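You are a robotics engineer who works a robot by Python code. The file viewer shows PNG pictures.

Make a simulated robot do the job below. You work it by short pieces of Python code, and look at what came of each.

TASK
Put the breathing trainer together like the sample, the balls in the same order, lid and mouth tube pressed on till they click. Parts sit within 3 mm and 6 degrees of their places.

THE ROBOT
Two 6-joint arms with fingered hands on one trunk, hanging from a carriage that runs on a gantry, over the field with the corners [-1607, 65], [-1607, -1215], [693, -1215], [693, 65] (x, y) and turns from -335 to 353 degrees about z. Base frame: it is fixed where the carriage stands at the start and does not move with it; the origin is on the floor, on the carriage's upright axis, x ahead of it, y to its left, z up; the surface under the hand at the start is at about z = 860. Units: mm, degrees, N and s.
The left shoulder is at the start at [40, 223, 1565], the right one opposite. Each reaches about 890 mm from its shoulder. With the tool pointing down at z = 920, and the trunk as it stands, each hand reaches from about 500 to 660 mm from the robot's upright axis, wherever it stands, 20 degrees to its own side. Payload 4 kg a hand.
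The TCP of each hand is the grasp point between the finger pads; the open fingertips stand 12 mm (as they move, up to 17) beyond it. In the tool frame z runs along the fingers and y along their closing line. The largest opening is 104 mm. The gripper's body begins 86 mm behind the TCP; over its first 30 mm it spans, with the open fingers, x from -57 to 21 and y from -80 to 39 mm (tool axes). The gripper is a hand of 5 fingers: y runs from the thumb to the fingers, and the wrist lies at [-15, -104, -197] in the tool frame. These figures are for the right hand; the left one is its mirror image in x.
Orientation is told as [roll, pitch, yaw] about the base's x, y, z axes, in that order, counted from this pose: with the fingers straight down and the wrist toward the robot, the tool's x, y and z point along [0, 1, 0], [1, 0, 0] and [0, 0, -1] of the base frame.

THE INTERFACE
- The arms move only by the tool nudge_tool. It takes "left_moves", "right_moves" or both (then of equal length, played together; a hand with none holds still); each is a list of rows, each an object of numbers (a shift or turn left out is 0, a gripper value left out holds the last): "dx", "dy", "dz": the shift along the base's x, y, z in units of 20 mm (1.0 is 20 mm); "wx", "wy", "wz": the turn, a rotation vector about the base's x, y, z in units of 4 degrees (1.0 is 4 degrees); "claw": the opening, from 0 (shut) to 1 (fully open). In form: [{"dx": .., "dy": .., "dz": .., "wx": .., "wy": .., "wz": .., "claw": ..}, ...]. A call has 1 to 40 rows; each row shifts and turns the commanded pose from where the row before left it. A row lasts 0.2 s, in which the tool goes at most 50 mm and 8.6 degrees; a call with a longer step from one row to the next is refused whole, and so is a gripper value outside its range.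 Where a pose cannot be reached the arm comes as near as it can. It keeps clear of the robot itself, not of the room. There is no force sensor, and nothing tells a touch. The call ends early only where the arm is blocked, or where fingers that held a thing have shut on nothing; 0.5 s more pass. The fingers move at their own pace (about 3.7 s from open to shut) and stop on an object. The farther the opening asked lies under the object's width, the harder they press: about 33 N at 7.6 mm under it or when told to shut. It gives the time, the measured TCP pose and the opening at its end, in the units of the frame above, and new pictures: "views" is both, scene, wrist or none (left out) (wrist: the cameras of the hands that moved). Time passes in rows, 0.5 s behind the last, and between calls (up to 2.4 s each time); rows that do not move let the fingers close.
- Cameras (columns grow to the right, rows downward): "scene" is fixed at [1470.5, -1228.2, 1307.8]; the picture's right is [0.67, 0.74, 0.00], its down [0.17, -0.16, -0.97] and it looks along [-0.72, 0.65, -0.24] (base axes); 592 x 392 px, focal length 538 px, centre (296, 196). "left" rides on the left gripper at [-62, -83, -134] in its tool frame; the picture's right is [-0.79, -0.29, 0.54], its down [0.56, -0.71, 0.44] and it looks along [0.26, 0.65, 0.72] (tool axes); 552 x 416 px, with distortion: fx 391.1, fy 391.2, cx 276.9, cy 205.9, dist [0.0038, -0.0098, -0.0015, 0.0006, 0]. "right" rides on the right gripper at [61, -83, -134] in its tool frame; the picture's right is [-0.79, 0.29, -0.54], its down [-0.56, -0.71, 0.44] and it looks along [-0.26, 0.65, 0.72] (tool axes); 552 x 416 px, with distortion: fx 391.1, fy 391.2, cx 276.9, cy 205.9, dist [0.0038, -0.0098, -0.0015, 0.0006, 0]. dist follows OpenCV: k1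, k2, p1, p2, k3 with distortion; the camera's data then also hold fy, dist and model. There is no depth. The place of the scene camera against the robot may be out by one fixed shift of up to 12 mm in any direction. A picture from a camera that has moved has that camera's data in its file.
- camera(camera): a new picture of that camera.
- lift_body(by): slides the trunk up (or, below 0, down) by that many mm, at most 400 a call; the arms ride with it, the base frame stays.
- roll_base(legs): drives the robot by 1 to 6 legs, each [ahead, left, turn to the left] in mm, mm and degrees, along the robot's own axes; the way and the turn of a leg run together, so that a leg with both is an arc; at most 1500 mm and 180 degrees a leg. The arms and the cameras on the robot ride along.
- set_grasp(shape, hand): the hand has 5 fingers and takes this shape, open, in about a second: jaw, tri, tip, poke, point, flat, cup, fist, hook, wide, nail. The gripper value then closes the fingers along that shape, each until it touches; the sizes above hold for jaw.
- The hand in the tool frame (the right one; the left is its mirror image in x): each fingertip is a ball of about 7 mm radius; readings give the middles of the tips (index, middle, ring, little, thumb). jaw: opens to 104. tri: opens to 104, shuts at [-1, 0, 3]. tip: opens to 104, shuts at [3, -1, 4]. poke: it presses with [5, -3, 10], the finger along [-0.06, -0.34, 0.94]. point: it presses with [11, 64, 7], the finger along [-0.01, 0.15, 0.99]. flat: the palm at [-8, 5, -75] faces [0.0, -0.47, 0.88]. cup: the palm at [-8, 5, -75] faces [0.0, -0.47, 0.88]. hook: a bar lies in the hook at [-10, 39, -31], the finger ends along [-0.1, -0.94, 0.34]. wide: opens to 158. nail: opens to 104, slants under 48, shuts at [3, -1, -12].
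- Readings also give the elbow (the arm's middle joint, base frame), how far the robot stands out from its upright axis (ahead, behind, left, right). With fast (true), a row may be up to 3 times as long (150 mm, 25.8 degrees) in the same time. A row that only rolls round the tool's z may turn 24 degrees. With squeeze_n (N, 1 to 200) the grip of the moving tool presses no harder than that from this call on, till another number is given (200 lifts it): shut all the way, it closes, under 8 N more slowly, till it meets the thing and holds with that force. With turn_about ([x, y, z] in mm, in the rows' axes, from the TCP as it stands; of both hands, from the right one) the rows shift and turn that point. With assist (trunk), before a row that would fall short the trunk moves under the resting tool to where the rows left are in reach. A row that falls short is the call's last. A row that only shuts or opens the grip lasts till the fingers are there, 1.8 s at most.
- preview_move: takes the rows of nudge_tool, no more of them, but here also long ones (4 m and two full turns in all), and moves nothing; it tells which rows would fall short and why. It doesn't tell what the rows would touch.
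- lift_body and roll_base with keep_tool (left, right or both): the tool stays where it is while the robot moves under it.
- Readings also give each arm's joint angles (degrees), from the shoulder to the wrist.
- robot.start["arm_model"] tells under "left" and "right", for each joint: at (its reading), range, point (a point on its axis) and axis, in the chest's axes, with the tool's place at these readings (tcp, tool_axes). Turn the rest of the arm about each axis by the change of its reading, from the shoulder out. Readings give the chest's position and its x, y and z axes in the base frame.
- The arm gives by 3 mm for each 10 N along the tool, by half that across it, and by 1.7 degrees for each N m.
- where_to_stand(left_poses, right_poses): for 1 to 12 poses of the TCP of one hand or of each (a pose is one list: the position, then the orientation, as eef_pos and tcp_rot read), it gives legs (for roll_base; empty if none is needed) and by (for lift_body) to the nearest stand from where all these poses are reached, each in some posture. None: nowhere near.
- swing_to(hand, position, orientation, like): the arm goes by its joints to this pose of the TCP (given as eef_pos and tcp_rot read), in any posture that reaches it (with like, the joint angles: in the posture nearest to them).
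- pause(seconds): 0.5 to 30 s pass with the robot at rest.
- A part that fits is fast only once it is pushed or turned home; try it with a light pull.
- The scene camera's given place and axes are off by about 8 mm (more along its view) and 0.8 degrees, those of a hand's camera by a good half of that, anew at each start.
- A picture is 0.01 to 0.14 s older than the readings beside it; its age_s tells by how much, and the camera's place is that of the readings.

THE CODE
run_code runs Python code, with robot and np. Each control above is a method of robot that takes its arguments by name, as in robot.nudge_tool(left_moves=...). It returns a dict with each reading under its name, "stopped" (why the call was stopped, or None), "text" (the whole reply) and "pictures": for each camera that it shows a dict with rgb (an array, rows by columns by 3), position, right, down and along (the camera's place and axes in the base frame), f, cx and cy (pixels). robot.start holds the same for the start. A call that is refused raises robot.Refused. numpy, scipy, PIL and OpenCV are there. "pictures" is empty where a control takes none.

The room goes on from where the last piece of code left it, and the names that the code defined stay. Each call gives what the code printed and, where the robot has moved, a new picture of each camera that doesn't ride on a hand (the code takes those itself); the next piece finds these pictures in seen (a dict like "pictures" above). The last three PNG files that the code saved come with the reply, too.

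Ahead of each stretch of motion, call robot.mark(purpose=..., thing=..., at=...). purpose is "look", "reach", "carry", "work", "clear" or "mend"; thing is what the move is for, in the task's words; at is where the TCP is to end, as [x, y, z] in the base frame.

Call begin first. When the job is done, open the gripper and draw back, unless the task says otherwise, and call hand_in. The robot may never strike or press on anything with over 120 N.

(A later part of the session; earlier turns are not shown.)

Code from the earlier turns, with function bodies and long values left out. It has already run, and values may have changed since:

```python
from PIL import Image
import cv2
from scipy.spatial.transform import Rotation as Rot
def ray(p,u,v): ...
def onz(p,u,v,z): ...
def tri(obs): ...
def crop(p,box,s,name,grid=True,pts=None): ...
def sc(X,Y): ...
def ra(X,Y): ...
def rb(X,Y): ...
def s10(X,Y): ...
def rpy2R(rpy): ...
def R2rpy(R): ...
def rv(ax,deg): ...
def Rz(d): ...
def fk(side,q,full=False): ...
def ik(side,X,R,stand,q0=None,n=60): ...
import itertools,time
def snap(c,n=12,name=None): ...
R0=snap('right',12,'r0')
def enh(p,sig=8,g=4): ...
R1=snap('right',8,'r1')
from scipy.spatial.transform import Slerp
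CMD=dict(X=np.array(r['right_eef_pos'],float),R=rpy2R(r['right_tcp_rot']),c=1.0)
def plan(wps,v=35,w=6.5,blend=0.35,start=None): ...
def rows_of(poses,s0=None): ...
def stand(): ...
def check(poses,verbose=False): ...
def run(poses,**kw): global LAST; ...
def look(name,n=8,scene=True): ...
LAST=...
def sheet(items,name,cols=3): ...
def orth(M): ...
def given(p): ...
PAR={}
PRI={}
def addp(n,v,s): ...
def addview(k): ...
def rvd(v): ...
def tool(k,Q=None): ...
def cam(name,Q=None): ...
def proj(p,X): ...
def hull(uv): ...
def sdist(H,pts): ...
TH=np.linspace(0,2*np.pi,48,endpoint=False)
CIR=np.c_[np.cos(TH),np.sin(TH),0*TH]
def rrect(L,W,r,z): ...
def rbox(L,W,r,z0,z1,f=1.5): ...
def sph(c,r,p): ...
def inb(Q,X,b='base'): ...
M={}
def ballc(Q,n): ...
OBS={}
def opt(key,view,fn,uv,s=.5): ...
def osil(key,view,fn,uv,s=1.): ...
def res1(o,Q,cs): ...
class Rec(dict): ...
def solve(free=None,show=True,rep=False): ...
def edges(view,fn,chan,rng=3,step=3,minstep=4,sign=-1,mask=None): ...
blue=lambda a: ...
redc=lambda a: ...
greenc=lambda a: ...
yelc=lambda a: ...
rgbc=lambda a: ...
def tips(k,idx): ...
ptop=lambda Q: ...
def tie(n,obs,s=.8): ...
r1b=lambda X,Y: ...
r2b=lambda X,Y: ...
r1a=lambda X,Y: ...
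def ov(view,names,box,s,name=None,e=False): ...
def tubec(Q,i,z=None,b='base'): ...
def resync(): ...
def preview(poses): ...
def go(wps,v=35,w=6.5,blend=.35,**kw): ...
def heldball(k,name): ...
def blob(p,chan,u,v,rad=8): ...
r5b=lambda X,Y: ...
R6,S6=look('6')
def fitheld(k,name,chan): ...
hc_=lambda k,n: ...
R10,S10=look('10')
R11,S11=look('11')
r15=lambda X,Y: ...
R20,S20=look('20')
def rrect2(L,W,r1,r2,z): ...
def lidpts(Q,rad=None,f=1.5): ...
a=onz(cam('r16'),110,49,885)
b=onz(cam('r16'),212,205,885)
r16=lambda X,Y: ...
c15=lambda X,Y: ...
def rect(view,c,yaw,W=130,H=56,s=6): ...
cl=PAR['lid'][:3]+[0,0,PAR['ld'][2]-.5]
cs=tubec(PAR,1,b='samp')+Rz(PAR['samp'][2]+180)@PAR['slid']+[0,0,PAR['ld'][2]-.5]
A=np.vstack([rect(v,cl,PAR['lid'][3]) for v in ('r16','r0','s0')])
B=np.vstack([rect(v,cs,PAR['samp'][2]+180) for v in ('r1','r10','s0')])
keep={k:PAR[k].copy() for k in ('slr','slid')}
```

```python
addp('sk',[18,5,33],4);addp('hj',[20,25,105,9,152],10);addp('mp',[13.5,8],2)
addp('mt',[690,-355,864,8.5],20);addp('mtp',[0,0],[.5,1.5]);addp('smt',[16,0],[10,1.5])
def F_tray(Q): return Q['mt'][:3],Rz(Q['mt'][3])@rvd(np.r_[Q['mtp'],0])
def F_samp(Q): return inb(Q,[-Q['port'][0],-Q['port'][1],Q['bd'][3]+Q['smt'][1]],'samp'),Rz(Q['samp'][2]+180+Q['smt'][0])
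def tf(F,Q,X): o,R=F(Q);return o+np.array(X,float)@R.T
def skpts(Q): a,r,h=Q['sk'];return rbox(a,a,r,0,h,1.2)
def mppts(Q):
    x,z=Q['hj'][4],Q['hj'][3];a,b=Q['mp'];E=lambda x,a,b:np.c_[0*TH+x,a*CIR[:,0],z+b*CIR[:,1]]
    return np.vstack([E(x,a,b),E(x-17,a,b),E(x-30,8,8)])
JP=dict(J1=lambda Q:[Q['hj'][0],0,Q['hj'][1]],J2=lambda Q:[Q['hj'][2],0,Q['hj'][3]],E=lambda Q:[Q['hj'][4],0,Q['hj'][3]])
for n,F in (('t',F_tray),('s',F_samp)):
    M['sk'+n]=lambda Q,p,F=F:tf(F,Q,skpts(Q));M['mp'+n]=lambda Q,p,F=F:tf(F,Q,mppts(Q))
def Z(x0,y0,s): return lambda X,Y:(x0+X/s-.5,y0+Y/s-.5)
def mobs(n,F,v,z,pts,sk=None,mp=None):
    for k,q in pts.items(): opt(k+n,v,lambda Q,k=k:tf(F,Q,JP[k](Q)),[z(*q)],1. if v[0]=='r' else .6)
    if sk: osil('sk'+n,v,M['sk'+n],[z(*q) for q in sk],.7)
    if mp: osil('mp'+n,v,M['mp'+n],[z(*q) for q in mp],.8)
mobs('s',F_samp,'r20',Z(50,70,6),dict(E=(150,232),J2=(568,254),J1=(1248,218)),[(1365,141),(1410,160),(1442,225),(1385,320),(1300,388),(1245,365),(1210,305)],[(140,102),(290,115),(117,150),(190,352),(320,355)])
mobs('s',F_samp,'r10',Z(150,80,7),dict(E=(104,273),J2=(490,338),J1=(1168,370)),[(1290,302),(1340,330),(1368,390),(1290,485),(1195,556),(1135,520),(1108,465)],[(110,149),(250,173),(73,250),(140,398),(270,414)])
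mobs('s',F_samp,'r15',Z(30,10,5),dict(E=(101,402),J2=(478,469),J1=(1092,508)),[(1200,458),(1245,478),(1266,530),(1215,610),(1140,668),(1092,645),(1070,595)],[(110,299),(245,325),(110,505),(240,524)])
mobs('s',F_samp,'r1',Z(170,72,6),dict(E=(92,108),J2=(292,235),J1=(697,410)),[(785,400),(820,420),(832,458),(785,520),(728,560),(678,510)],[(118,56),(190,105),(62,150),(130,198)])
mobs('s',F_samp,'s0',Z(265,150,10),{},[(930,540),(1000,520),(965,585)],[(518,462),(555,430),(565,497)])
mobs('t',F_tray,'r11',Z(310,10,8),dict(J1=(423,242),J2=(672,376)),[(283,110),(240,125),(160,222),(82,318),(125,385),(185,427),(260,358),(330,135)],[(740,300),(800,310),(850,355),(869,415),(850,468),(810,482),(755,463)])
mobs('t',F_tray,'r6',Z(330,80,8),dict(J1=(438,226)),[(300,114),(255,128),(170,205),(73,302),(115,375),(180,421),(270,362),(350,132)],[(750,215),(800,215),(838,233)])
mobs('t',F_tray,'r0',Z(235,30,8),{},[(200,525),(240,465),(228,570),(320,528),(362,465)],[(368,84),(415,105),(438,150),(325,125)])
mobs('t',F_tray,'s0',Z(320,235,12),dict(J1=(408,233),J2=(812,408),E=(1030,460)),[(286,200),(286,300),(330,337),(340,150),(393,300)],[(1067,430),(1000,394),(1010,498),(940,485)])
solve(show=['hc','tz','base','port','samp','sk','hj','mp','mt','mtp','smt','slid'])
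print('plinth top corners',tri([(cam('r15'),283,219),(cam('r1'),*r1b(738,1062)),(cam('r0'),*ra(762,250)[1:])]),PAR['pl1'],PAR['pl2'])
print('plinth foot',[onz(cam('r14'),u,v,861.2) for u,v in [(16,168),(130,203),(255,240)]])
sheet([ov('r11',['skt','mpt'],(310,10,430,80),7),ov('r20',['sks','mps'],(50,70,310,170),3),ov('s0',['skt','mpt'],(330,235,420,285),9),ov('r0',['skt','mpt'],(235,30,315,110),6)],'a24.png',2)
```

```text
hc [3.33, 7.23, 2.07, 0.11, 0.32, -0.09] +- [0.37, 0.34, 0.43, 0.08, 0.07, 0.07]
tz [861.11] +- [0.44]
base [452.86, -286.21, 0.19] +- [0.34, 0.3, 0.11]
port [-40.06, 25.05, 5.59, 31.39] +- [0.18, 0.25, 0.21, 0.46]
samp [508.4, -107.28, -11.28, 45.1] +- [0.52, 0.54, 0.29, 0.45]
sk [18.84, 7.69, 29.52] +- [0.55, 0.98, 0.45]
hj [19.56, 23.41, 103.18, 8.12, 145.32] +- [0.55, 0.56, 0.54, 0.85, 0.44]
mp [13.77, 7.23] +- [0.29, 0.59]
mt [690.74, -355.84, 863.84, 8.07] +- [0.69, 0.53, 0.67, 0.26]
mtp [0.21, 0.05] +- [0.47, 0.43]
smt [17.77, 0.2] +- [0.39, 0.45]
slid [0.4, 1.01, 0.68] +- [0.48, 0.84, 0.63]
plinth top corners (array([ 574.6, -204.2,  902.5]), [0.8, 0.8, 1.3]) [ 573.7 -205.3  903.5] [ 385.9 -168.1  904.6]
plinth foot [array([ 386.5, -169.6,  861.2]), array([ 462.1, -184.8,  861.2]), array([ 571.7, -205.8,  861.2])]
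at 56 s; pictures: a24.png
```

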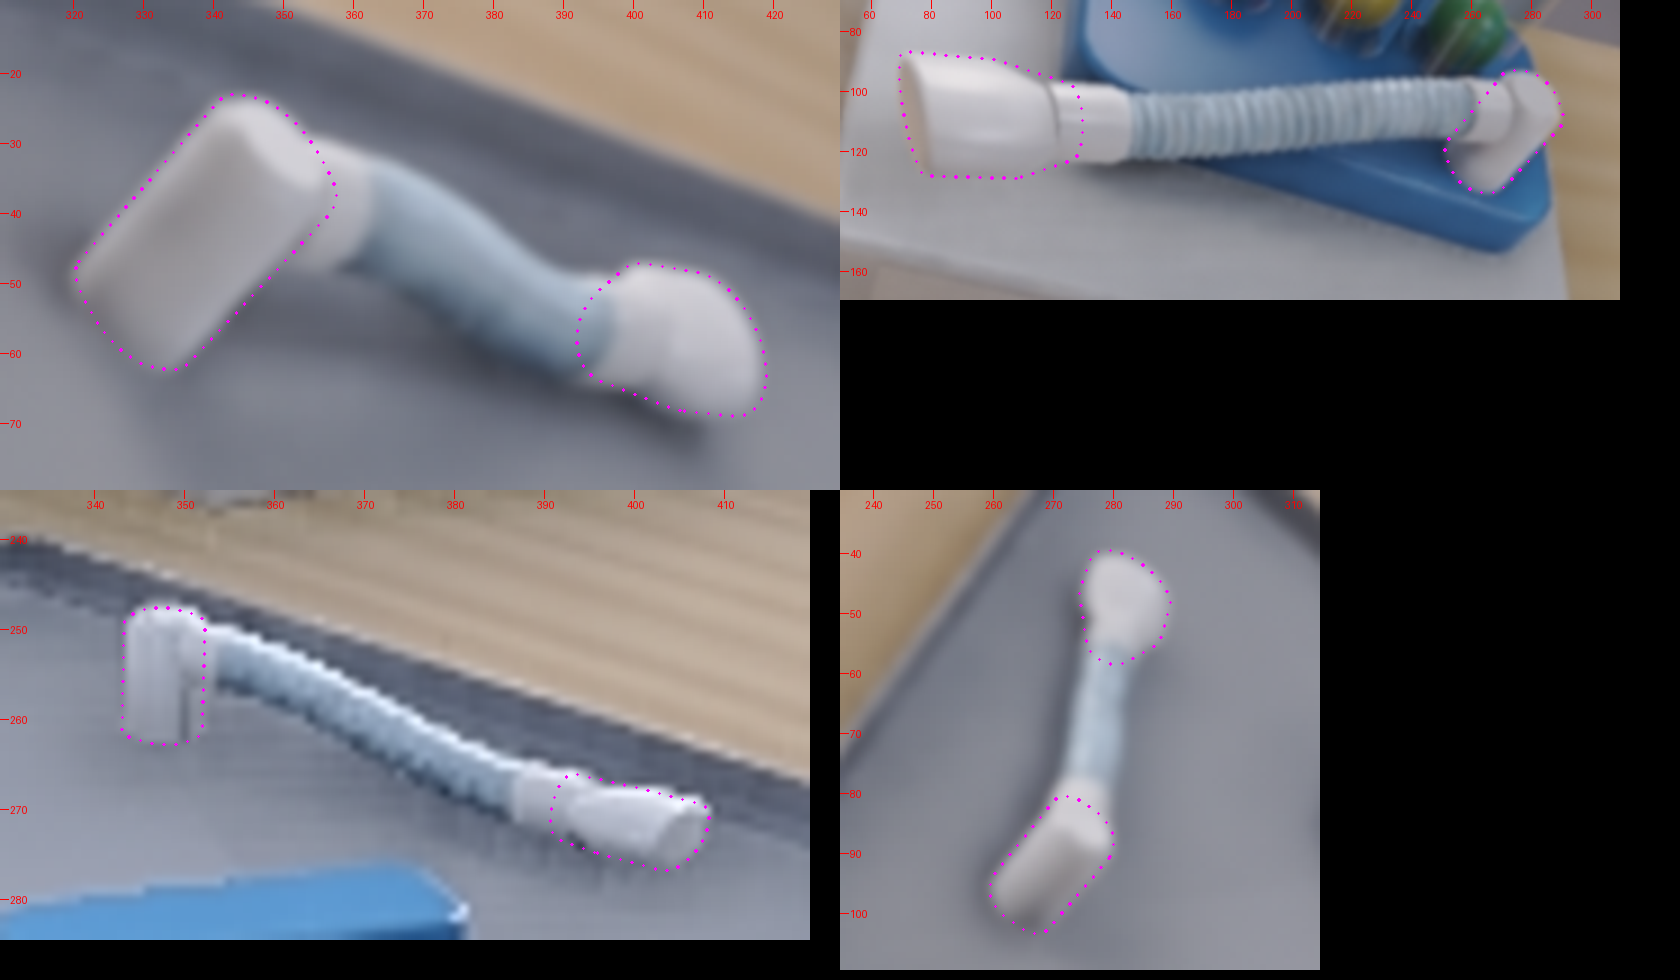

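```python
K3=dict(lid=([812,-472,882],rpy2R([0,0,154])),lidup=([812,-472,950],rpy2R([0,0,154])),mid=([630,-385,1030],rpy2R([0,0,122])),lidp=([453,-299,1035],rpy2R([0,0,90])),lidq=([453,-299,990],rpy2R([0,0,90])),tp=([719,-352,888],rpy2R([0,25,98])),tup=([470,-235,1000],rpy2R([0,25,100])),tq=([440,-253,895],rpy2R([0,25,107])))
res=[]
for st in itertools.product([400,475,550,625,680],[-550,-625,-700,-775,-850,-925],[90,105,120,135,150],[1563,1500]):
    ms=[];qs=[]
    for k,(X,R) in K3.items():
        q,e,mar=ik('right',X,R,st,[-20,30,0,100,0,-50,0],25);b=min(mar,abs(q[5])+5,q[3]-20,q[1]+18) if e<1 else -e
        ms.append(b);qs.append(q)
        if b<0: break
    res.append((min(ms),st,np.array(ms),np.array(qs)))
res.sort(key=lambda r:-r[0])
for r_ in res[:16]: print(r_[:3])
print(res[0][3]);print(stand(),LAST['right_joint angles'])
```

```text
(np.float64(16.475770795597626), (400, -850, 120, 1563), array([33.8, 16.5, 23.5, 18.1, 18.2, 50. , 29.2, 19.6]))
(np.float64(1.657684453543851), (475, -850, 135, 1563), array([ 9.4,  1.7, 10.1, 24.1, 23.4, 36.9, 36.2, 30.5]))
(np.float64(0.16233081928701054), (400, -850, 105, 1500), array([41.1, 27.2, 23. ,  0.2,  2.1, 39.9, 13. , 10.8]))
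(np.float64(-0.1580777167914924), (680, -925, 120, 1563), array([37.8, 42.6, 11.3, -0.2]))
(np.float64(-0.2582500031182029), (475, -625, 90, 1563), array([30.7, 21.1, -0.3]))
(np.float64(-0.3045413482281454), (680, -775, 135, 1500), array([10.8,  2.3, -0.3]))
(np.float64(-0.3767219274623983), (550, -925, 90, 1563), array([27.8, 29.6, -0.4]))
(np.float64(-0.7443159612317203), (475, -775, 120, 1563), array([20.1,  6.2, 20.7, -0.7]))
(np.float64(-0.7576953174603496), (680, -850, 120, 1500), array([33.7, 22.2, -0.8]))
(np.float64(-1.0642730646210943), (550, -775, 105, 1500), array([30.1, 21.9, -1.1]))
(-1.087425883217393, (680, -775, 150, 1500), array([-1.1]))
(-1.2918263334592857, (625, -700, 135, 1500), array([-1.3]))
(np.float64(-1.4791322012803114), (475, -925, 105, 1500), array([55.8, 48.2, 28.4, -1.5]))
(np.float64(-1.5394659921778562), (475, -550, 90, 1563), array([20.7,  9.4, -1.5]))
(np.float64(-1.5944640388420694), (625, -775, 135, 1563), array([14.2,  4.2, 13.9, -1.6]))
(-1.7991559385051097, (400, -925, 105, 1563), array([21. , 49.7, 39.8,  7.9,  9. , -1.8]))
[[ -32.2   47.7    0.    60.7  126.4  -41.2 -111. ]
 [ -49.5   62.1    0.    77.7  146.6  -30.6 -113.2]
 [ -42.5   43.7    0.   113.2   16.   -31.1   28. ]
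 [  -4.4    0.1    0.    98.8  -19.7  -62.7   34.1]
 [  -4.2    0.2    0.    89.9  -21.5  -54.6   37.7]
 [ -11.6   32.     0.    71.2   32.8  -51.    12.6]
 [  19.    11.2    0.    69.7    7.2  -77.6   16.5]
 [  26.2    5.7    0.    39.6    3.5  -54.1    9.2]]
(107.5, -660.5, 87.2, 1563.2) [-15.9, -0.5, 0.0, 102.3, -24.8, -57.4, 43.3]
at 56 s; pictures: none, as the robot has not moved
```

```python
s0=dict(X=np.array([453,-299,990.]),R=rpy2R([0,0,90]),c=.3)
path=plan([([453,-299,1035],None,None),([560,-335,1030],rpy2R([0,0,103]),None),([800,-462,915],rpy2R([0,0,152]),None),([812,-472,882],rpy2R([0,0,154]),None)],v=45,w=9,start=s0)
res=[]
for st in itertools.product([360,400,440,480,520,560],[-830,-870,-910,-950],[110,118,126,134,142],[1563]):
    q=[-5,5,0,95,-20,-55,35];m=[];ok=True;Qs=[]
    for X,R,c in path:
        q,e,mar=ik('right',X,R,st,q,25);Qs.append(q)
        if e>1: ok=False;break
        m.append([mar,abs(q[5]),q[3]-20,q[1]+18])
    if not ok: continue
    for k in ('tp','tup','tq'):
        q,e,mar=ik('right',*K3[k],st,[0,10,0,70,0,-55,10],25)
        if e>1: ok=False;break
        m.append([mar,abs(q[5]),q[3]-20,q[1]+18])
    if ok: m=np.min(m,0);res.append((m.min(),st,m,np.array(Qs)))
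res.sort(key=lambda r:-r[0])
for r_ in res[:10]: print(r_[:3])
print(res[0][3])
print(robot.where_to_stand(right_poses=[list(map(float,X))+R2rpy(R).tolist() for X,R in K3.values()])['text'])
```

```text
(np.float64(14.482360458553167), (400, -830, 118, 1563), array([19.5, 15.3, 24.6, 14.5]))
(np.float64(12.324428030166949), (360, -830, 110, 1563), array([17.3, 26.6, 13.9, 12.3]))
(np.float64(10.910452274311297), (360, -830, 118, 1563), array([17.7, 10.9, 29.4, 20.4]))
(np.float64(10.45969771414374), (440, -870, 126, 1563), array([16.9, 10.5, 14.8, 20.6]))
(np.float64(10.450904056288659), (480, -830, 126, 1563), array([14.2, 10.5, 25. , 11.7]))
(np.float64(8.94049783551516), (440, -830, 118, 1563), array([13.9, 18.9, 17.6,  8.9]))
(np.float64(8.745871977707992), (360, -870, 118, 1563), array([25.2, 17.1,  8.7, 23.1]))
(np.float64(8.237044984196649), (560, -830, 134, 1563), array([11. ,  8.2, 21.3, 10.5]))
(np.float64(6.976835818683075), (520, -830, 126, 1563), array([12. , 14.6, 15.5,  7. ]))
(np.float64(6.380023299007361), (520, -870, 134, 1563), array([13. ,  6.4, 13.8, 19.3]))
[[  -5.6   -3.5    0.    94.1  -23.2  -56.3   34. ]
 [  -6.2   -3.3    0.   100.2  -21.3  -61.3   31. ]
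 [ -11.9    3.5    0.   106.   -12.8  -60.6   27.5]
 [ -18.5   12.3    0.   110.1   -3.8  -57.1   26.3]
 [ -25.8   21.5    0.   111.4    4.4  -49.8   25.3]
 [ -32.6   29.5    0.   109.8   12.   -39.6   21.8]
 [ -38.4   36.2    0.   106.8   21.   -29.2   14.5]
 [ -42.8   41.8    0.   103.2   35.4  -20.5    0. ]
 [ -45.7   47.5    0.    99.5   61.9  -15.3  -26.7]
 [ -45.5   53.6    0.    91.7  104.7  -17.3  -70. ]
 [ -42.2   53.7    0.    79.2  125.6  -28.9  -98.5]
 [ -36.6   49.4    0.    69.2  125.   -36.8 -106.6]
 [ -33.6   47.4    0.    64.4  124.1  -39.9 -109.6]]
legs: None
by: None
at 56 s; pictures: scene
```

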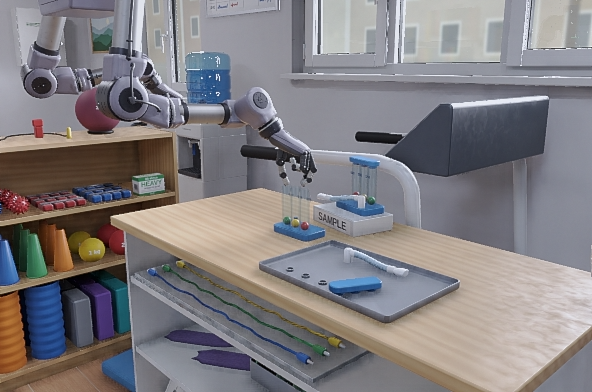

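```python
Xc=CMD['X']+[35,-15,42]
robot.mark(purpose='clear',thing='yellow ball',at=Xc.tolist())
r=go([(CMD['X']+[3,-1,20],None,33),(Xc,rpy2R([0,0,60]),42)],blend=.5)
def leg_to(x,y,h):
    x0,y0,h0=LAST['robot x, y, heading'];d=Rz(-h0)@np.array([x-x0,y-y0,0]);t=np.radians(h-h0)
    V=np.eye(2) if abs(t)<1e-4 else np.array([[np.sin(t),-(1-np.cos(t))],[1-np.cos(t),np.sin(t)]])/t
    return np.linalg.solve(V,d[:2]).tolist()+[h-h0]
robot.mark(purpose='reach',thing='lid',at=[812,-472,883])
LAST=r=robot.roll_base(legs=[leg_to(398,-828,119)]);print(r['text'])
resync()
R21,S21=look('21');addview('21')
ov('r21',['base','samp','slid','skt','mpt'],(0,0,552,416),2,'a25.png');
```

```text
n 4 margin 23.0 max dq 6.8 err 0.2 q [-20.5  10.9   0.  113.4 -10.8 -61.4  36.5]
t 57.0 stopped None | cmd [ 487.6 -316.1 1044.8] [ 0.  0. 60.] | read [486.3, -316.1, 1047.8] [0.0, 0.0, 60.1] w 41.5
["right joints allow a turn about the tool's z of: [100.0, -140.0]"]
time: 59.4
left_eef_pos: [-95.4, -664.9, 1106.1]
left_tcp_rot: [0.0, -0.1, 118.1]
left_width: 103.8
left_shape: jaw
left_fingertips: [[-11.8, 57.3, 2.6], [10.4, 58.9, 3.7], [31.5, 59.3, -0.1], [55.0, 55.2, -18.1], [-0.1, -58.4, 1.8]]
left_joint angles: [-19.8, 23.8, 0.0, 124.2, 13.9, -65.6, 14.4]
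left_elbow: [91.4, -1045.5, 1256.9]
right_eef_pos: [539.0, -346.5, 1047.6]
right_tcp_rot: [0.0, -0.1, 91.0]
right_width: 41.4
right_shape: tri
right_fingertips: [[7.7, 28.1, 3.5], [-10.2, 27.9, 3.7], [-26.1, -6.8, -56.0], [-41.4, -10.0, -62.7], [0.0, -28.4, 2.8]]
right_joint angles: [-20.4, 10.5, 0.0, 113.5, -11.0, -61.5, 36.2]
right_elbow: [664.5, -743.5, 1238.6]
trunk travel left (down, up): [-738.0, 62.0]
robot x, y, heading: [391.4, -837.6, 118.2]
stands out: [457.0, 107.0, 430.0, 427.0]
chest position: [391.1, -837.5, 1565.0]
chest axes: [[-0.4715, 0.8819, -0.0001], [-0.8819, -0.4715, -0.0001], [-0.0001, 0.0, 1.0]]
at 59 s; pictures: scene, a25.png
```

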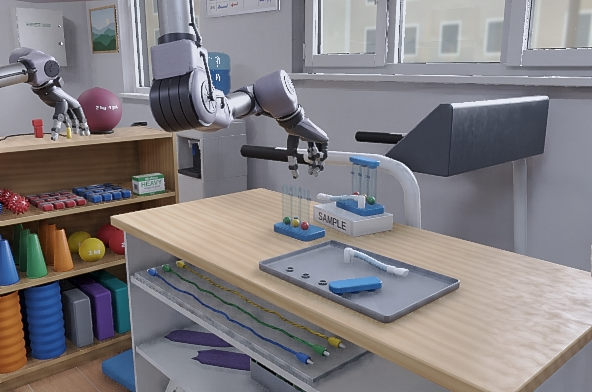

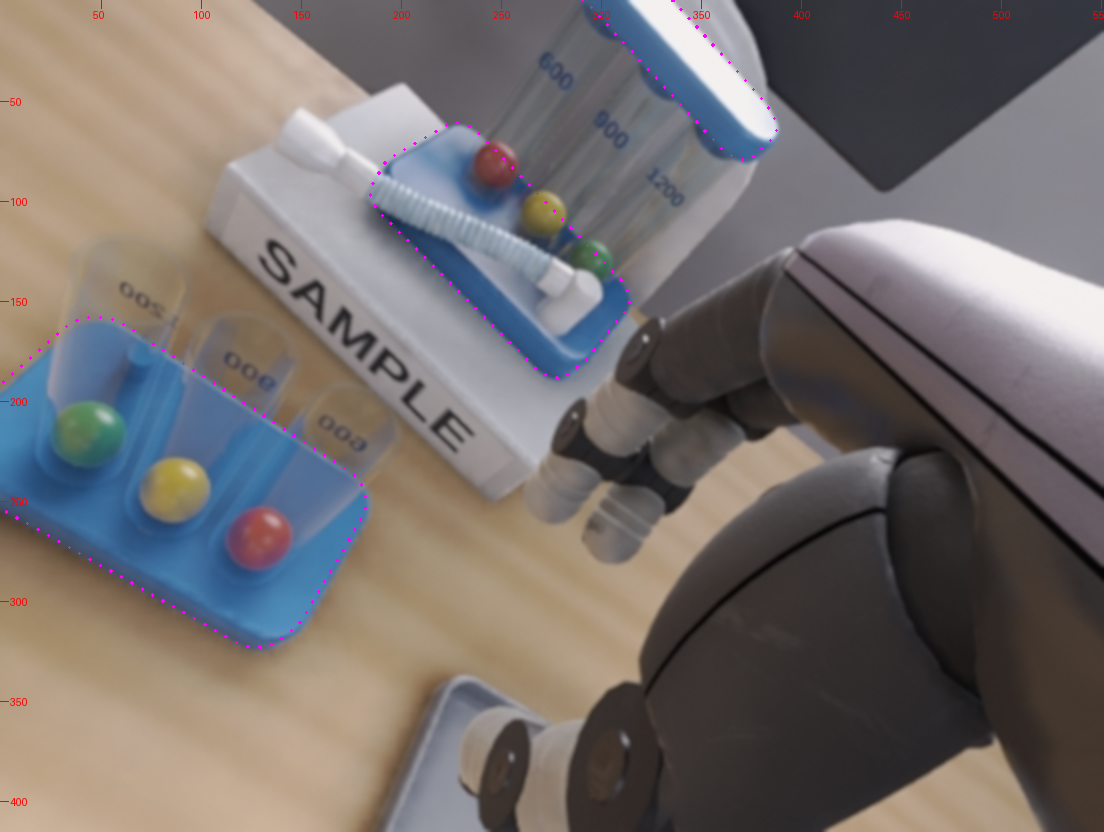

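```python
osil('base','r21',M['base'],edges('r21',M['base'],blue,4,8,15),1.3);osil('samp','r21',M['samp'],edges('r21',M['samp'],blue,4,6,15),1.3)
solve(show=['hc','base','samp','smt','lid','v21'])
def planj(wps,v=35,w=6.5,blend=.5,dq=15,start=None):
    s0=start or CMD
    D=[(s0['X'],s0['R'],s0['c'])]+plan([(X,R,None) for X,R,c in wps],v/10,w/10,blend,start=s0)
    q=np.array(LAST['right_joint angles']);q=ik('right',D[0][0],D[0][1],stand(),q)[0];cost=[]
    for a,b in zip(D[:-1],D[1:]):
        q2=ik('right',b[0],b[1],stand(),q)[0]
        cost.append(max(np.linalg.norm(b[0]-a[0])/v,np.degrees(Rot.from_matrix(b[1]@a[1].T).magnitude())/w,np.abs(q2-q).max()/dq,1e-5));q=q2
    T=np.r_[0,np.cumsum(cost)];n=max(2,int(np.ceil(T[-1]+1.9)))
    sp=np.minimum(1,np.minimum(np.arange(n)+.7,n-np.arange(n)-.3)/2.3);ts=np.minimum(np.cumsum(sp)/sp.sum()*T[-1],T[-1])
    Xs=np.array([d[0] for d in D]);sl=Slerp(T,Rot.from_matrix([d[1] for d in D]));c1=s0['c'] if wps[-1][2] is None else wps[-1][2]/104
    return [(np.array([np.interp(t,T,Xs[:,j]) for j in range(3)]),sl(t).as_matrix(),float(s0['c']+np.clip(c1-s0['c'],-.06*(i+1),.06*(i+1))) if i<n-1 else c1) for i,t in enumerate(ts)]
def doit(poses,**kw):
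    check(poses);pv=preview(poses)
    if 'every row is in reach' not in pv['text']:
        print('NOT RUN',pv['text']);raise RuntimeError('preview')
    return run(poses,**kw)
Rg=rpy2R([0,0,PAR['lid'][3]+90]);Xg=PAR['lid'][:3]+[0,0,10.3]
robot.mark(purpose='reach',thing='lid',at=Xg.tolist())
r=doit(planj([([640,-365,1020],rpy2R([0,0,110]),None),(Xg+[0,0,32],Rg,54)]))
R22,S22=look('22');addview('22')
for rg in (7,3):
    osil('lid','r22',M['lid'],edges('r22',M['lid'],blue,rg,9,14,mask=lambda u,v:u<222),1.3);solve(show=['lid','ld','v22'] if rg==3 else False)
print(tool('22')[0],R2rpy(tool('22')[1]))
ov('r22',['lid','skt','mpt','base'],(0,0,552,416),2,'a26.png');
```

```text
hc [3.28, 7.29, 2.17, 0.14, 0.32, -0.05] +- [0.37, 0.34, 0.43, 0.08, 0.07, 0.07]
base [453.11, -286.0, 0.19] +- [0.32, 0.29, 0.11]
samp [508.56, -107.05, -11.31, 45.26] +- [0.48, 0.52, 0.26, 0.42]
smt [17.8, 0.19] +- [0.38, 0.44]
lid [812.36, -471.99, 871.85, 63.95] +- [0.61, 0.46, 0.58, 0.22]
v21 [-0.94, 0.12, -0.04, 0.02, 0.13, -0.03] +- [0.35, 0.34, 0.39, 0.08, 0.09, 0.08]
n 16 margin 17.2 max dq 15.0 err 0.3 q [ -39.5   53.2    0.    70.   131.   -37.1 -109.1]
t 63.1 stopped None | cmd [ 812.4 -472.   914.1] [ -0.   0. 154.] | read [810.2, -471.9, 914.2] [-0.1, -0.2, 153.9] w 51.9
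["right joints allow a turn about the tool's z of: [80.0, -120.0]"]
lid [812.71, -472.24, 871.88, 63.86] +- [0.39, 0.38, 0.51, 0.21]
ld [104.14, 34.56, 12.38] +- [0.46, 0.3, 0.28]
v22 [-0.03, 0.31, -0.18, 0.01, -0.0, 0.01] +- [0.42, 0.39, 0.47, 0.1, 0.1, 0.1]
[ 810.1 -471.5  915.6] [ -0.1  -0.1 153.9]
at 63 s; pictures: scene, a26.png
```

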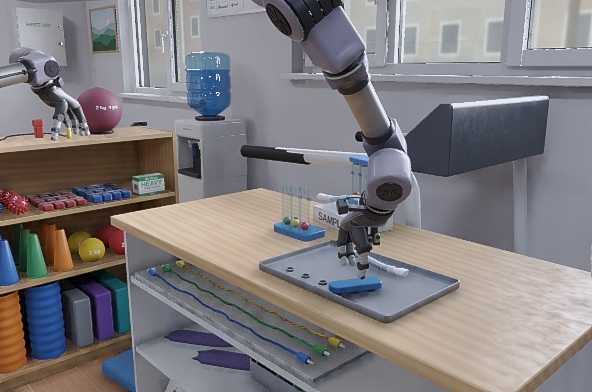

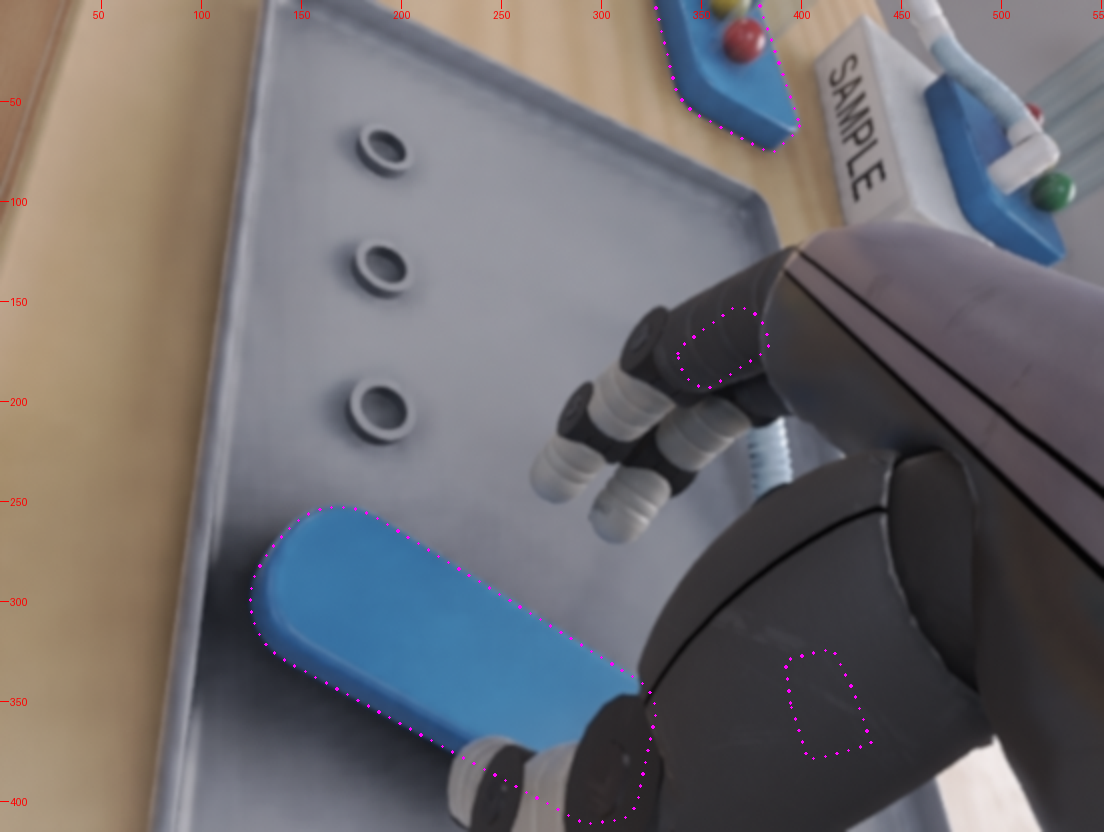

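```python
opt('ring3','r22',lambda Q:Q['ring3'],[(189.7,203)],1);opt('ring2','r22',lambda Q:Q['ring2'],[(191.3,131.8)],1)
Xg=PAR['lid'][:3]+[0,0,10.3]+[2.0,-.3,-.8]
robot.mark(purpose='reach',thing='lid',at=Xg.tolist())
poses=plan([(Xg,None,48)],v=16)
r=run(poses+[(Xg,Rg,43/104),(Xg,Rg,38/104),(Xg,Rg,33/104),(Xg,Rg,27/104)],squeeze_n=25)
R23,S23=look('23');addview('23');print(r['right_fingertips'],tool('23')[0],R2rpy(tool('23')[1]))
# lid in the tool frame: offset and small turn from the nominal
RL0=rpy2R([0,0,90]).T
def F_lid(k,n): return lambda Q:(tool(k,Q)[0]+tool(k,Q)[1]@Q[n][:3],tool(k,Q)[1]@RL0@rvd(Q[n][3:]))
def mlid(k,n): return lambda Q,p:tf(F_lid(k,n),Q,lidpts(Q))
X,R=tool('23');addp('hl',np.r_[R.T@(PAR['lid'][:3]-X),0,0,0],[2,2,2,3,3,3]);print(PAR['hl'])
def lidmask(u,v): return u<228 or (u<255 and v<300) or (u<316 and 283<v<310)
for rg in (8,3):
    osil('hl','r23',mlid('23','hl'),edges('r23',mlid('23','hl'),blue,rg,7,14,mask=lidmask),1.);solve(['hl'],show=rg==3)
sheet([ov('r23',[mlid('23','hl')],(130,170,380,416),4),ov('s23',[mlid('23','hl')],(315,235,395,305),10)],'a27.png',2)
```

```text
t 65.8 stopped None | cmd [ 814.7 -472.5  881.4] [  0.   0. 154.] | read [815.0, -473.2, 882.2] [-0.1, -0.1, 153.8] w 30.9
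["right joints allow a turn about the tool's z of: [40.0, -110.0]"]
[[8.5, 23.1, 3.3], [-9.1, 23.8, 3.0], [-26.0, -7.2, -61.6], [-41.6, -10.6, -66.3], [0.3, -21.2, 2.6]] [ 816.2 -473.3  883.2] [ -0.1  -0.  153.8]
[ 0.7  3.6 11.3  0.   0.   0. ]
hl [-1.08, 1.74, 10.74, 0.48, -0.24, 0.18] +- [0.22, 0.73, 1.1, 2.38, 1.62, 1.1]
at 66 s; pictures: scene, a27.png
```

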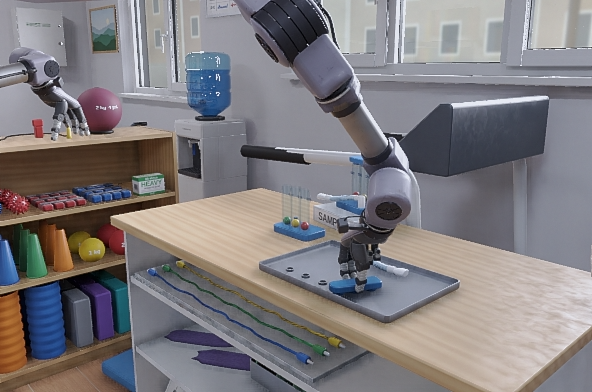

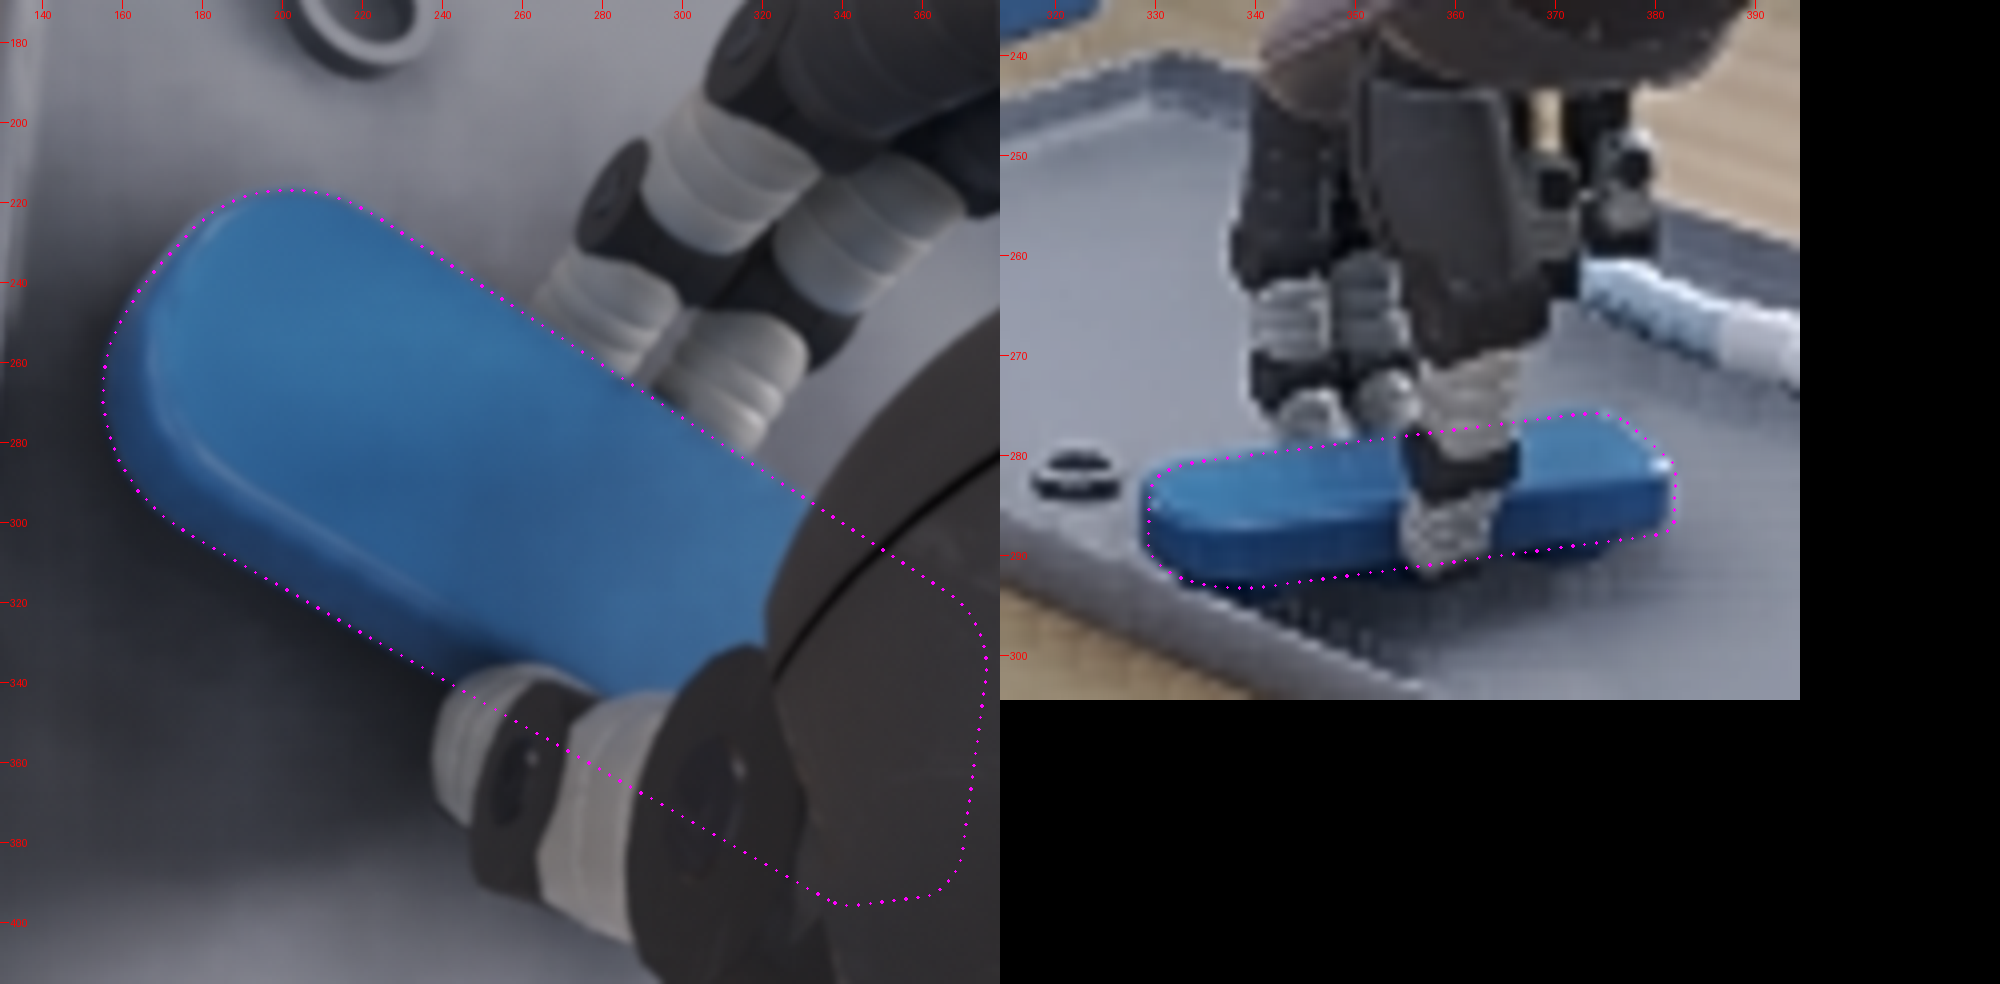

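```python
Rt=rpy2R([0,0,90+PAR['base'][2]]);Xt=tubec(PAR,1)-Rt@PAR['hl'][:3]
robot.mark(purpose='carry',thing='lid',at=Xt.tolist())
r=go([(CMD['X']+[-2,2,20],None,None)],v=9)
R24,_=look('24',4,False);addview('24');addp('hl24',PAR['hl'],[2,2,2,3,3,3])
for rg in (8,3):
    osil('hl','r24',mlid('24','hl24'),edges('r24',mlid('24','hl24'),blue,rg,7,14,mask=lidmask),1.);solve(['hl24'],show=rg==3)
ov('r24',[mlid('24','hl')],(130,170,380,416),3,'b28.png')
assert r['stopped'] is None and np.abs(PAR['hl24']-PAR['hl']).max()<2
r=doit(planj([([785,-455,922],rpy2R([0,0,148]),None),([575,-340,1035],rpy2R([0,0,101]),None),(Xt+[0,0,38],Rt,None),(Xt+[0,0,17],Rt,None)],v=32,dq=13))
R25,S25=look('25');addview('25');print(r['right_fingertips'],tool('25')[0],R2rpy(tool('25')[1]))
addp('hl25',PAR['hl24'],[2,1,1.5,3,3,3])
for rg in (8,3):
    osil('hl','r25',mlid('25','hl25'),edges('r25',mlid('25','hl25'),rgbc,rg if rg==3 else 4,7,14,mask=lidmask),1.);solve(['hl25'],show=rg==3)
sheet([ov('r25',[mlid('25','hl25'),'base','t0','rim0'],(80,170,380,416),3),ov('s25',[mlid('25','hl25'),'t0','t1','t2'],(265,150,335,225),11)],'a28.png',2)
crop(enh(R25,8,2.5),(60,170,380,416),4,'c28.png')
```

```text
n 5 margin 29.9 max dq 2.3 err 0.3 q [ -36.1   50.7    0.    66.2  128.1  -39.3 -109.5]
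t 67.2 stopped None | cmd [ 812.7 -470.5  901.4] [  0.   0. 154.] | read [811.8, -471.1, 901.8] [-0.1, -0.1, 153.8] w 31.1
["right joints allow a turn about the tool's z of: [40.0, -110.0]"]
hl24 [-1.13, 1.38, 10.83, 0.2, -1.18, -0.39] +- [0.21, 0.75, 1.19, 2.42, 1.74, 1.17]
n 20 margin 19.7 max dq 13.4 err 0.3 q [ -5.7  -1.8   0.   96.6 -21.  -58.6  33.2]
t 71.7 stopped None | cmd [ 451.8 -301.  1017.3] [ 0.   0.  90.2] | read [449.9, -301.3, 1019.4] [0.0, -0.1, 90.0] w 30.8
["right joints allow a turn about the tool's z of: [120.0, -160.0]"]
[[8.5, 23.1, 3.3], [-9.6, 23.8, 4.2], [-26.9, -4.4, -65.4], [-43.3, -7.1, -71.0], [-0.4, -22.0, 2.4]] [ 449.8 -301.5 1019.5] [ 0.  -0.1 90. ]
hl25 [-0.94, 1.14, 10.17, 1.07, -2.1, -0.93] +- [0.2, 0.59, 0.95, 2.31, 1.61, 1.06]
at 72 s; pictures: scene, b28.png, a28.png, c28.png
```

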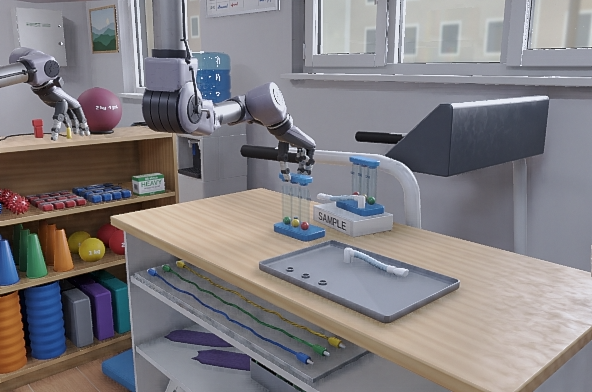

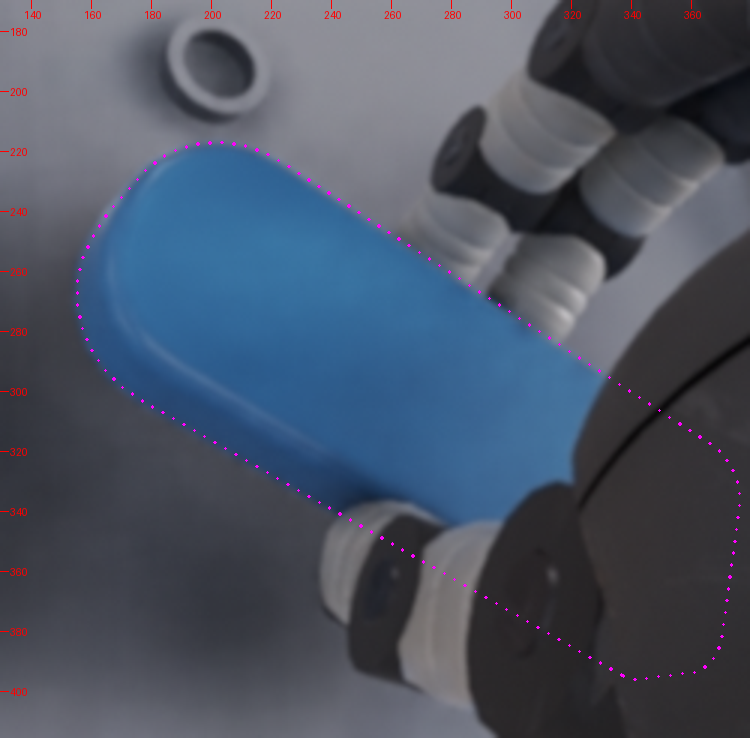

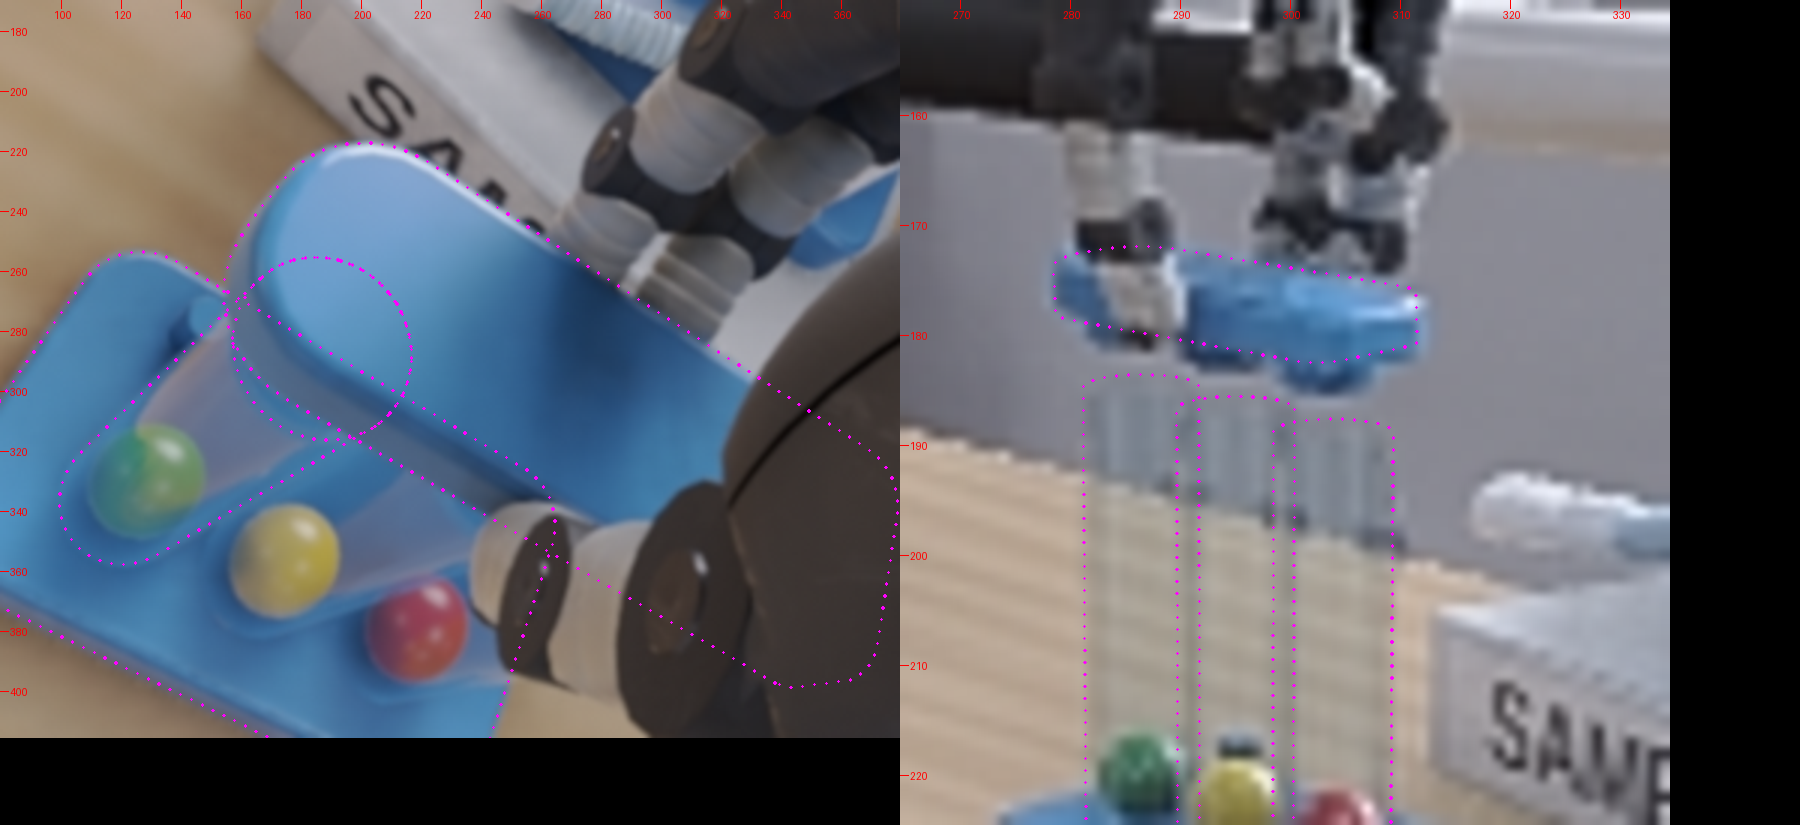

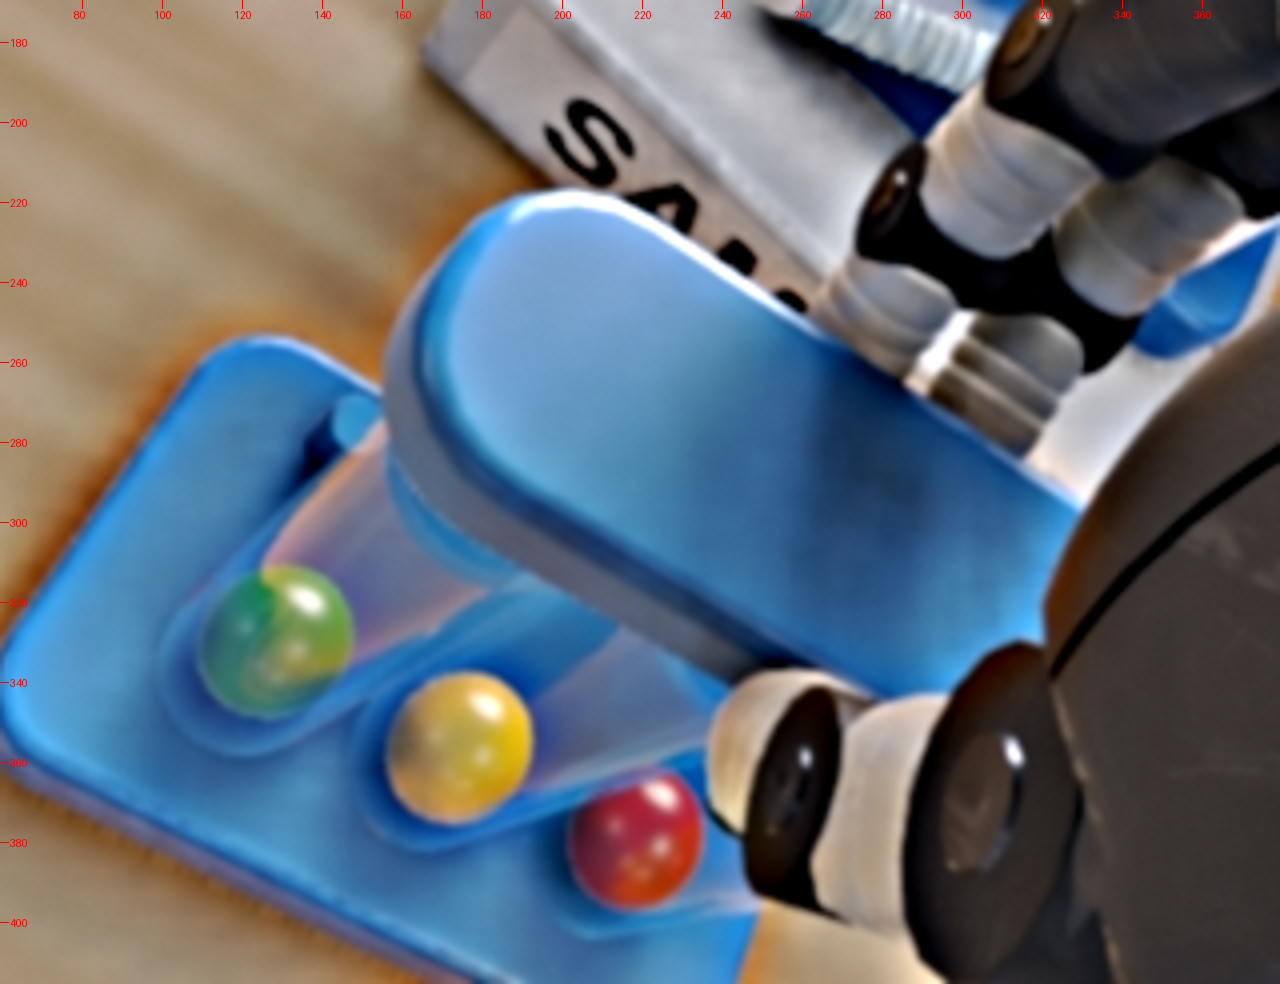

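```python
PRI['slid']=(np.zeros(3),np.array([1,.1,.5]));PRI['tube'][1][0]=.1
PRI['hl25']=(np.r_[PAR['hl'][0],1.0,10.6,0,0,0],np.array([2,.7,1.2,2,2,2.]))
osil('base','r25',M['base'],edges('r25',M['base'],rgbc,3,8,15,mask=lambda u,v:u<150 or (v>380 and u<200)),1.2)
osil('rim0','r25',M['rim0'],[r5b(*q) for q in [(387,480),(408,528),(450,570),(490,584)]],1)
osil('t0','r25',M['t0'],[r5b(*q) for q in [(160,665),(185,730),(245,756),(310,722),(200,588),(450,620)]],1)
osil('hl','s25',mlid('25','hl25'),edges('s25',mlid('25','hl25'),rgbc,1.2,2,12,mask=lambda u,v:u<280.3 or u>308.5 or (290<u<296 and v<176)),.7)
addp('plug',[11.3,7.5],[.7,1])
def mplug(F,i): return lambda Q,p:tf(F,Q,np.vstack([CIR*Q['plug'][0]+[(i-1)*Q['tube'][2],0,z] for z in (0,-Q['plug'][1])]))
z=Z(265,150,11)
for i,L in enumerate([[(186,330),(215,349)],[(281,352),(325,371),(365,362)],[(381,372),(425,395),(472,374)]]): osil('plug%d'%i,'s25',mplug(F_lid('25','hl25'),i),[z(*q) for q in L],.45)
solve(show=['base','tube','ld','hl25','v25','plug','slid'])
o,Rl=F_lid('25','hl25')(PAR);print('lid',o,Rot.from_matrix(Rl).as_euler('xyz',degrees=True),'to go',tubec(PAR,1)-o)
for i in range(3): print(tubec(PAR,i)-tf(F_lid('25','hl25'),PAR,[(i-1)*PAR['tube'][2],0,-PAR['plug'][1]]))
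ov('s25',[mlid('25','hl25'),'t0','t1','t2']+[mplug(F_lid('25','hl25'),i) for i in range(3)],(270,162,320,200),20,'a29.png');
```

```text
base [453.13, -286.15, 0.17] +- [0.27, 0.26, 0.11]
tube [-0.1, -13.12, 33.69, 13.97, 128.54] +- [0.09, 0.16, 0.12, 0.08, 0.35]
ld [104.32, 34.63, 12.41] +- [0.41, 0.26, 0.26]
hl25 [-0.86, 1.18, 10.53, -0.28, -0.35, -0.04] +- [0.32, 0.39, 0.61, 1.37, 0.8, 0.71]
v25 [0.26, 0.22, 0.06, 0.02, 0.05, 0.01] +- [0.29, 0.28, 0.42, 0.08, 0.09, 0.1]
plug [11.04, 7.81] +- [0.46, 0.69]
slid [-0.12, 0.0, 0.37] +- [0.37, 0.1, 0.36]
lid [ 450.9 -300.1 1009. ] [-0.2 -0.3 -0. ] to go [  2.2   0.9 -19.6]
[  2.1   0.8 -11.6]
[  2.1   0.9 -11.8]
[  2.1   1.  -11.9]
at 72 s; pictures: a29.png
```

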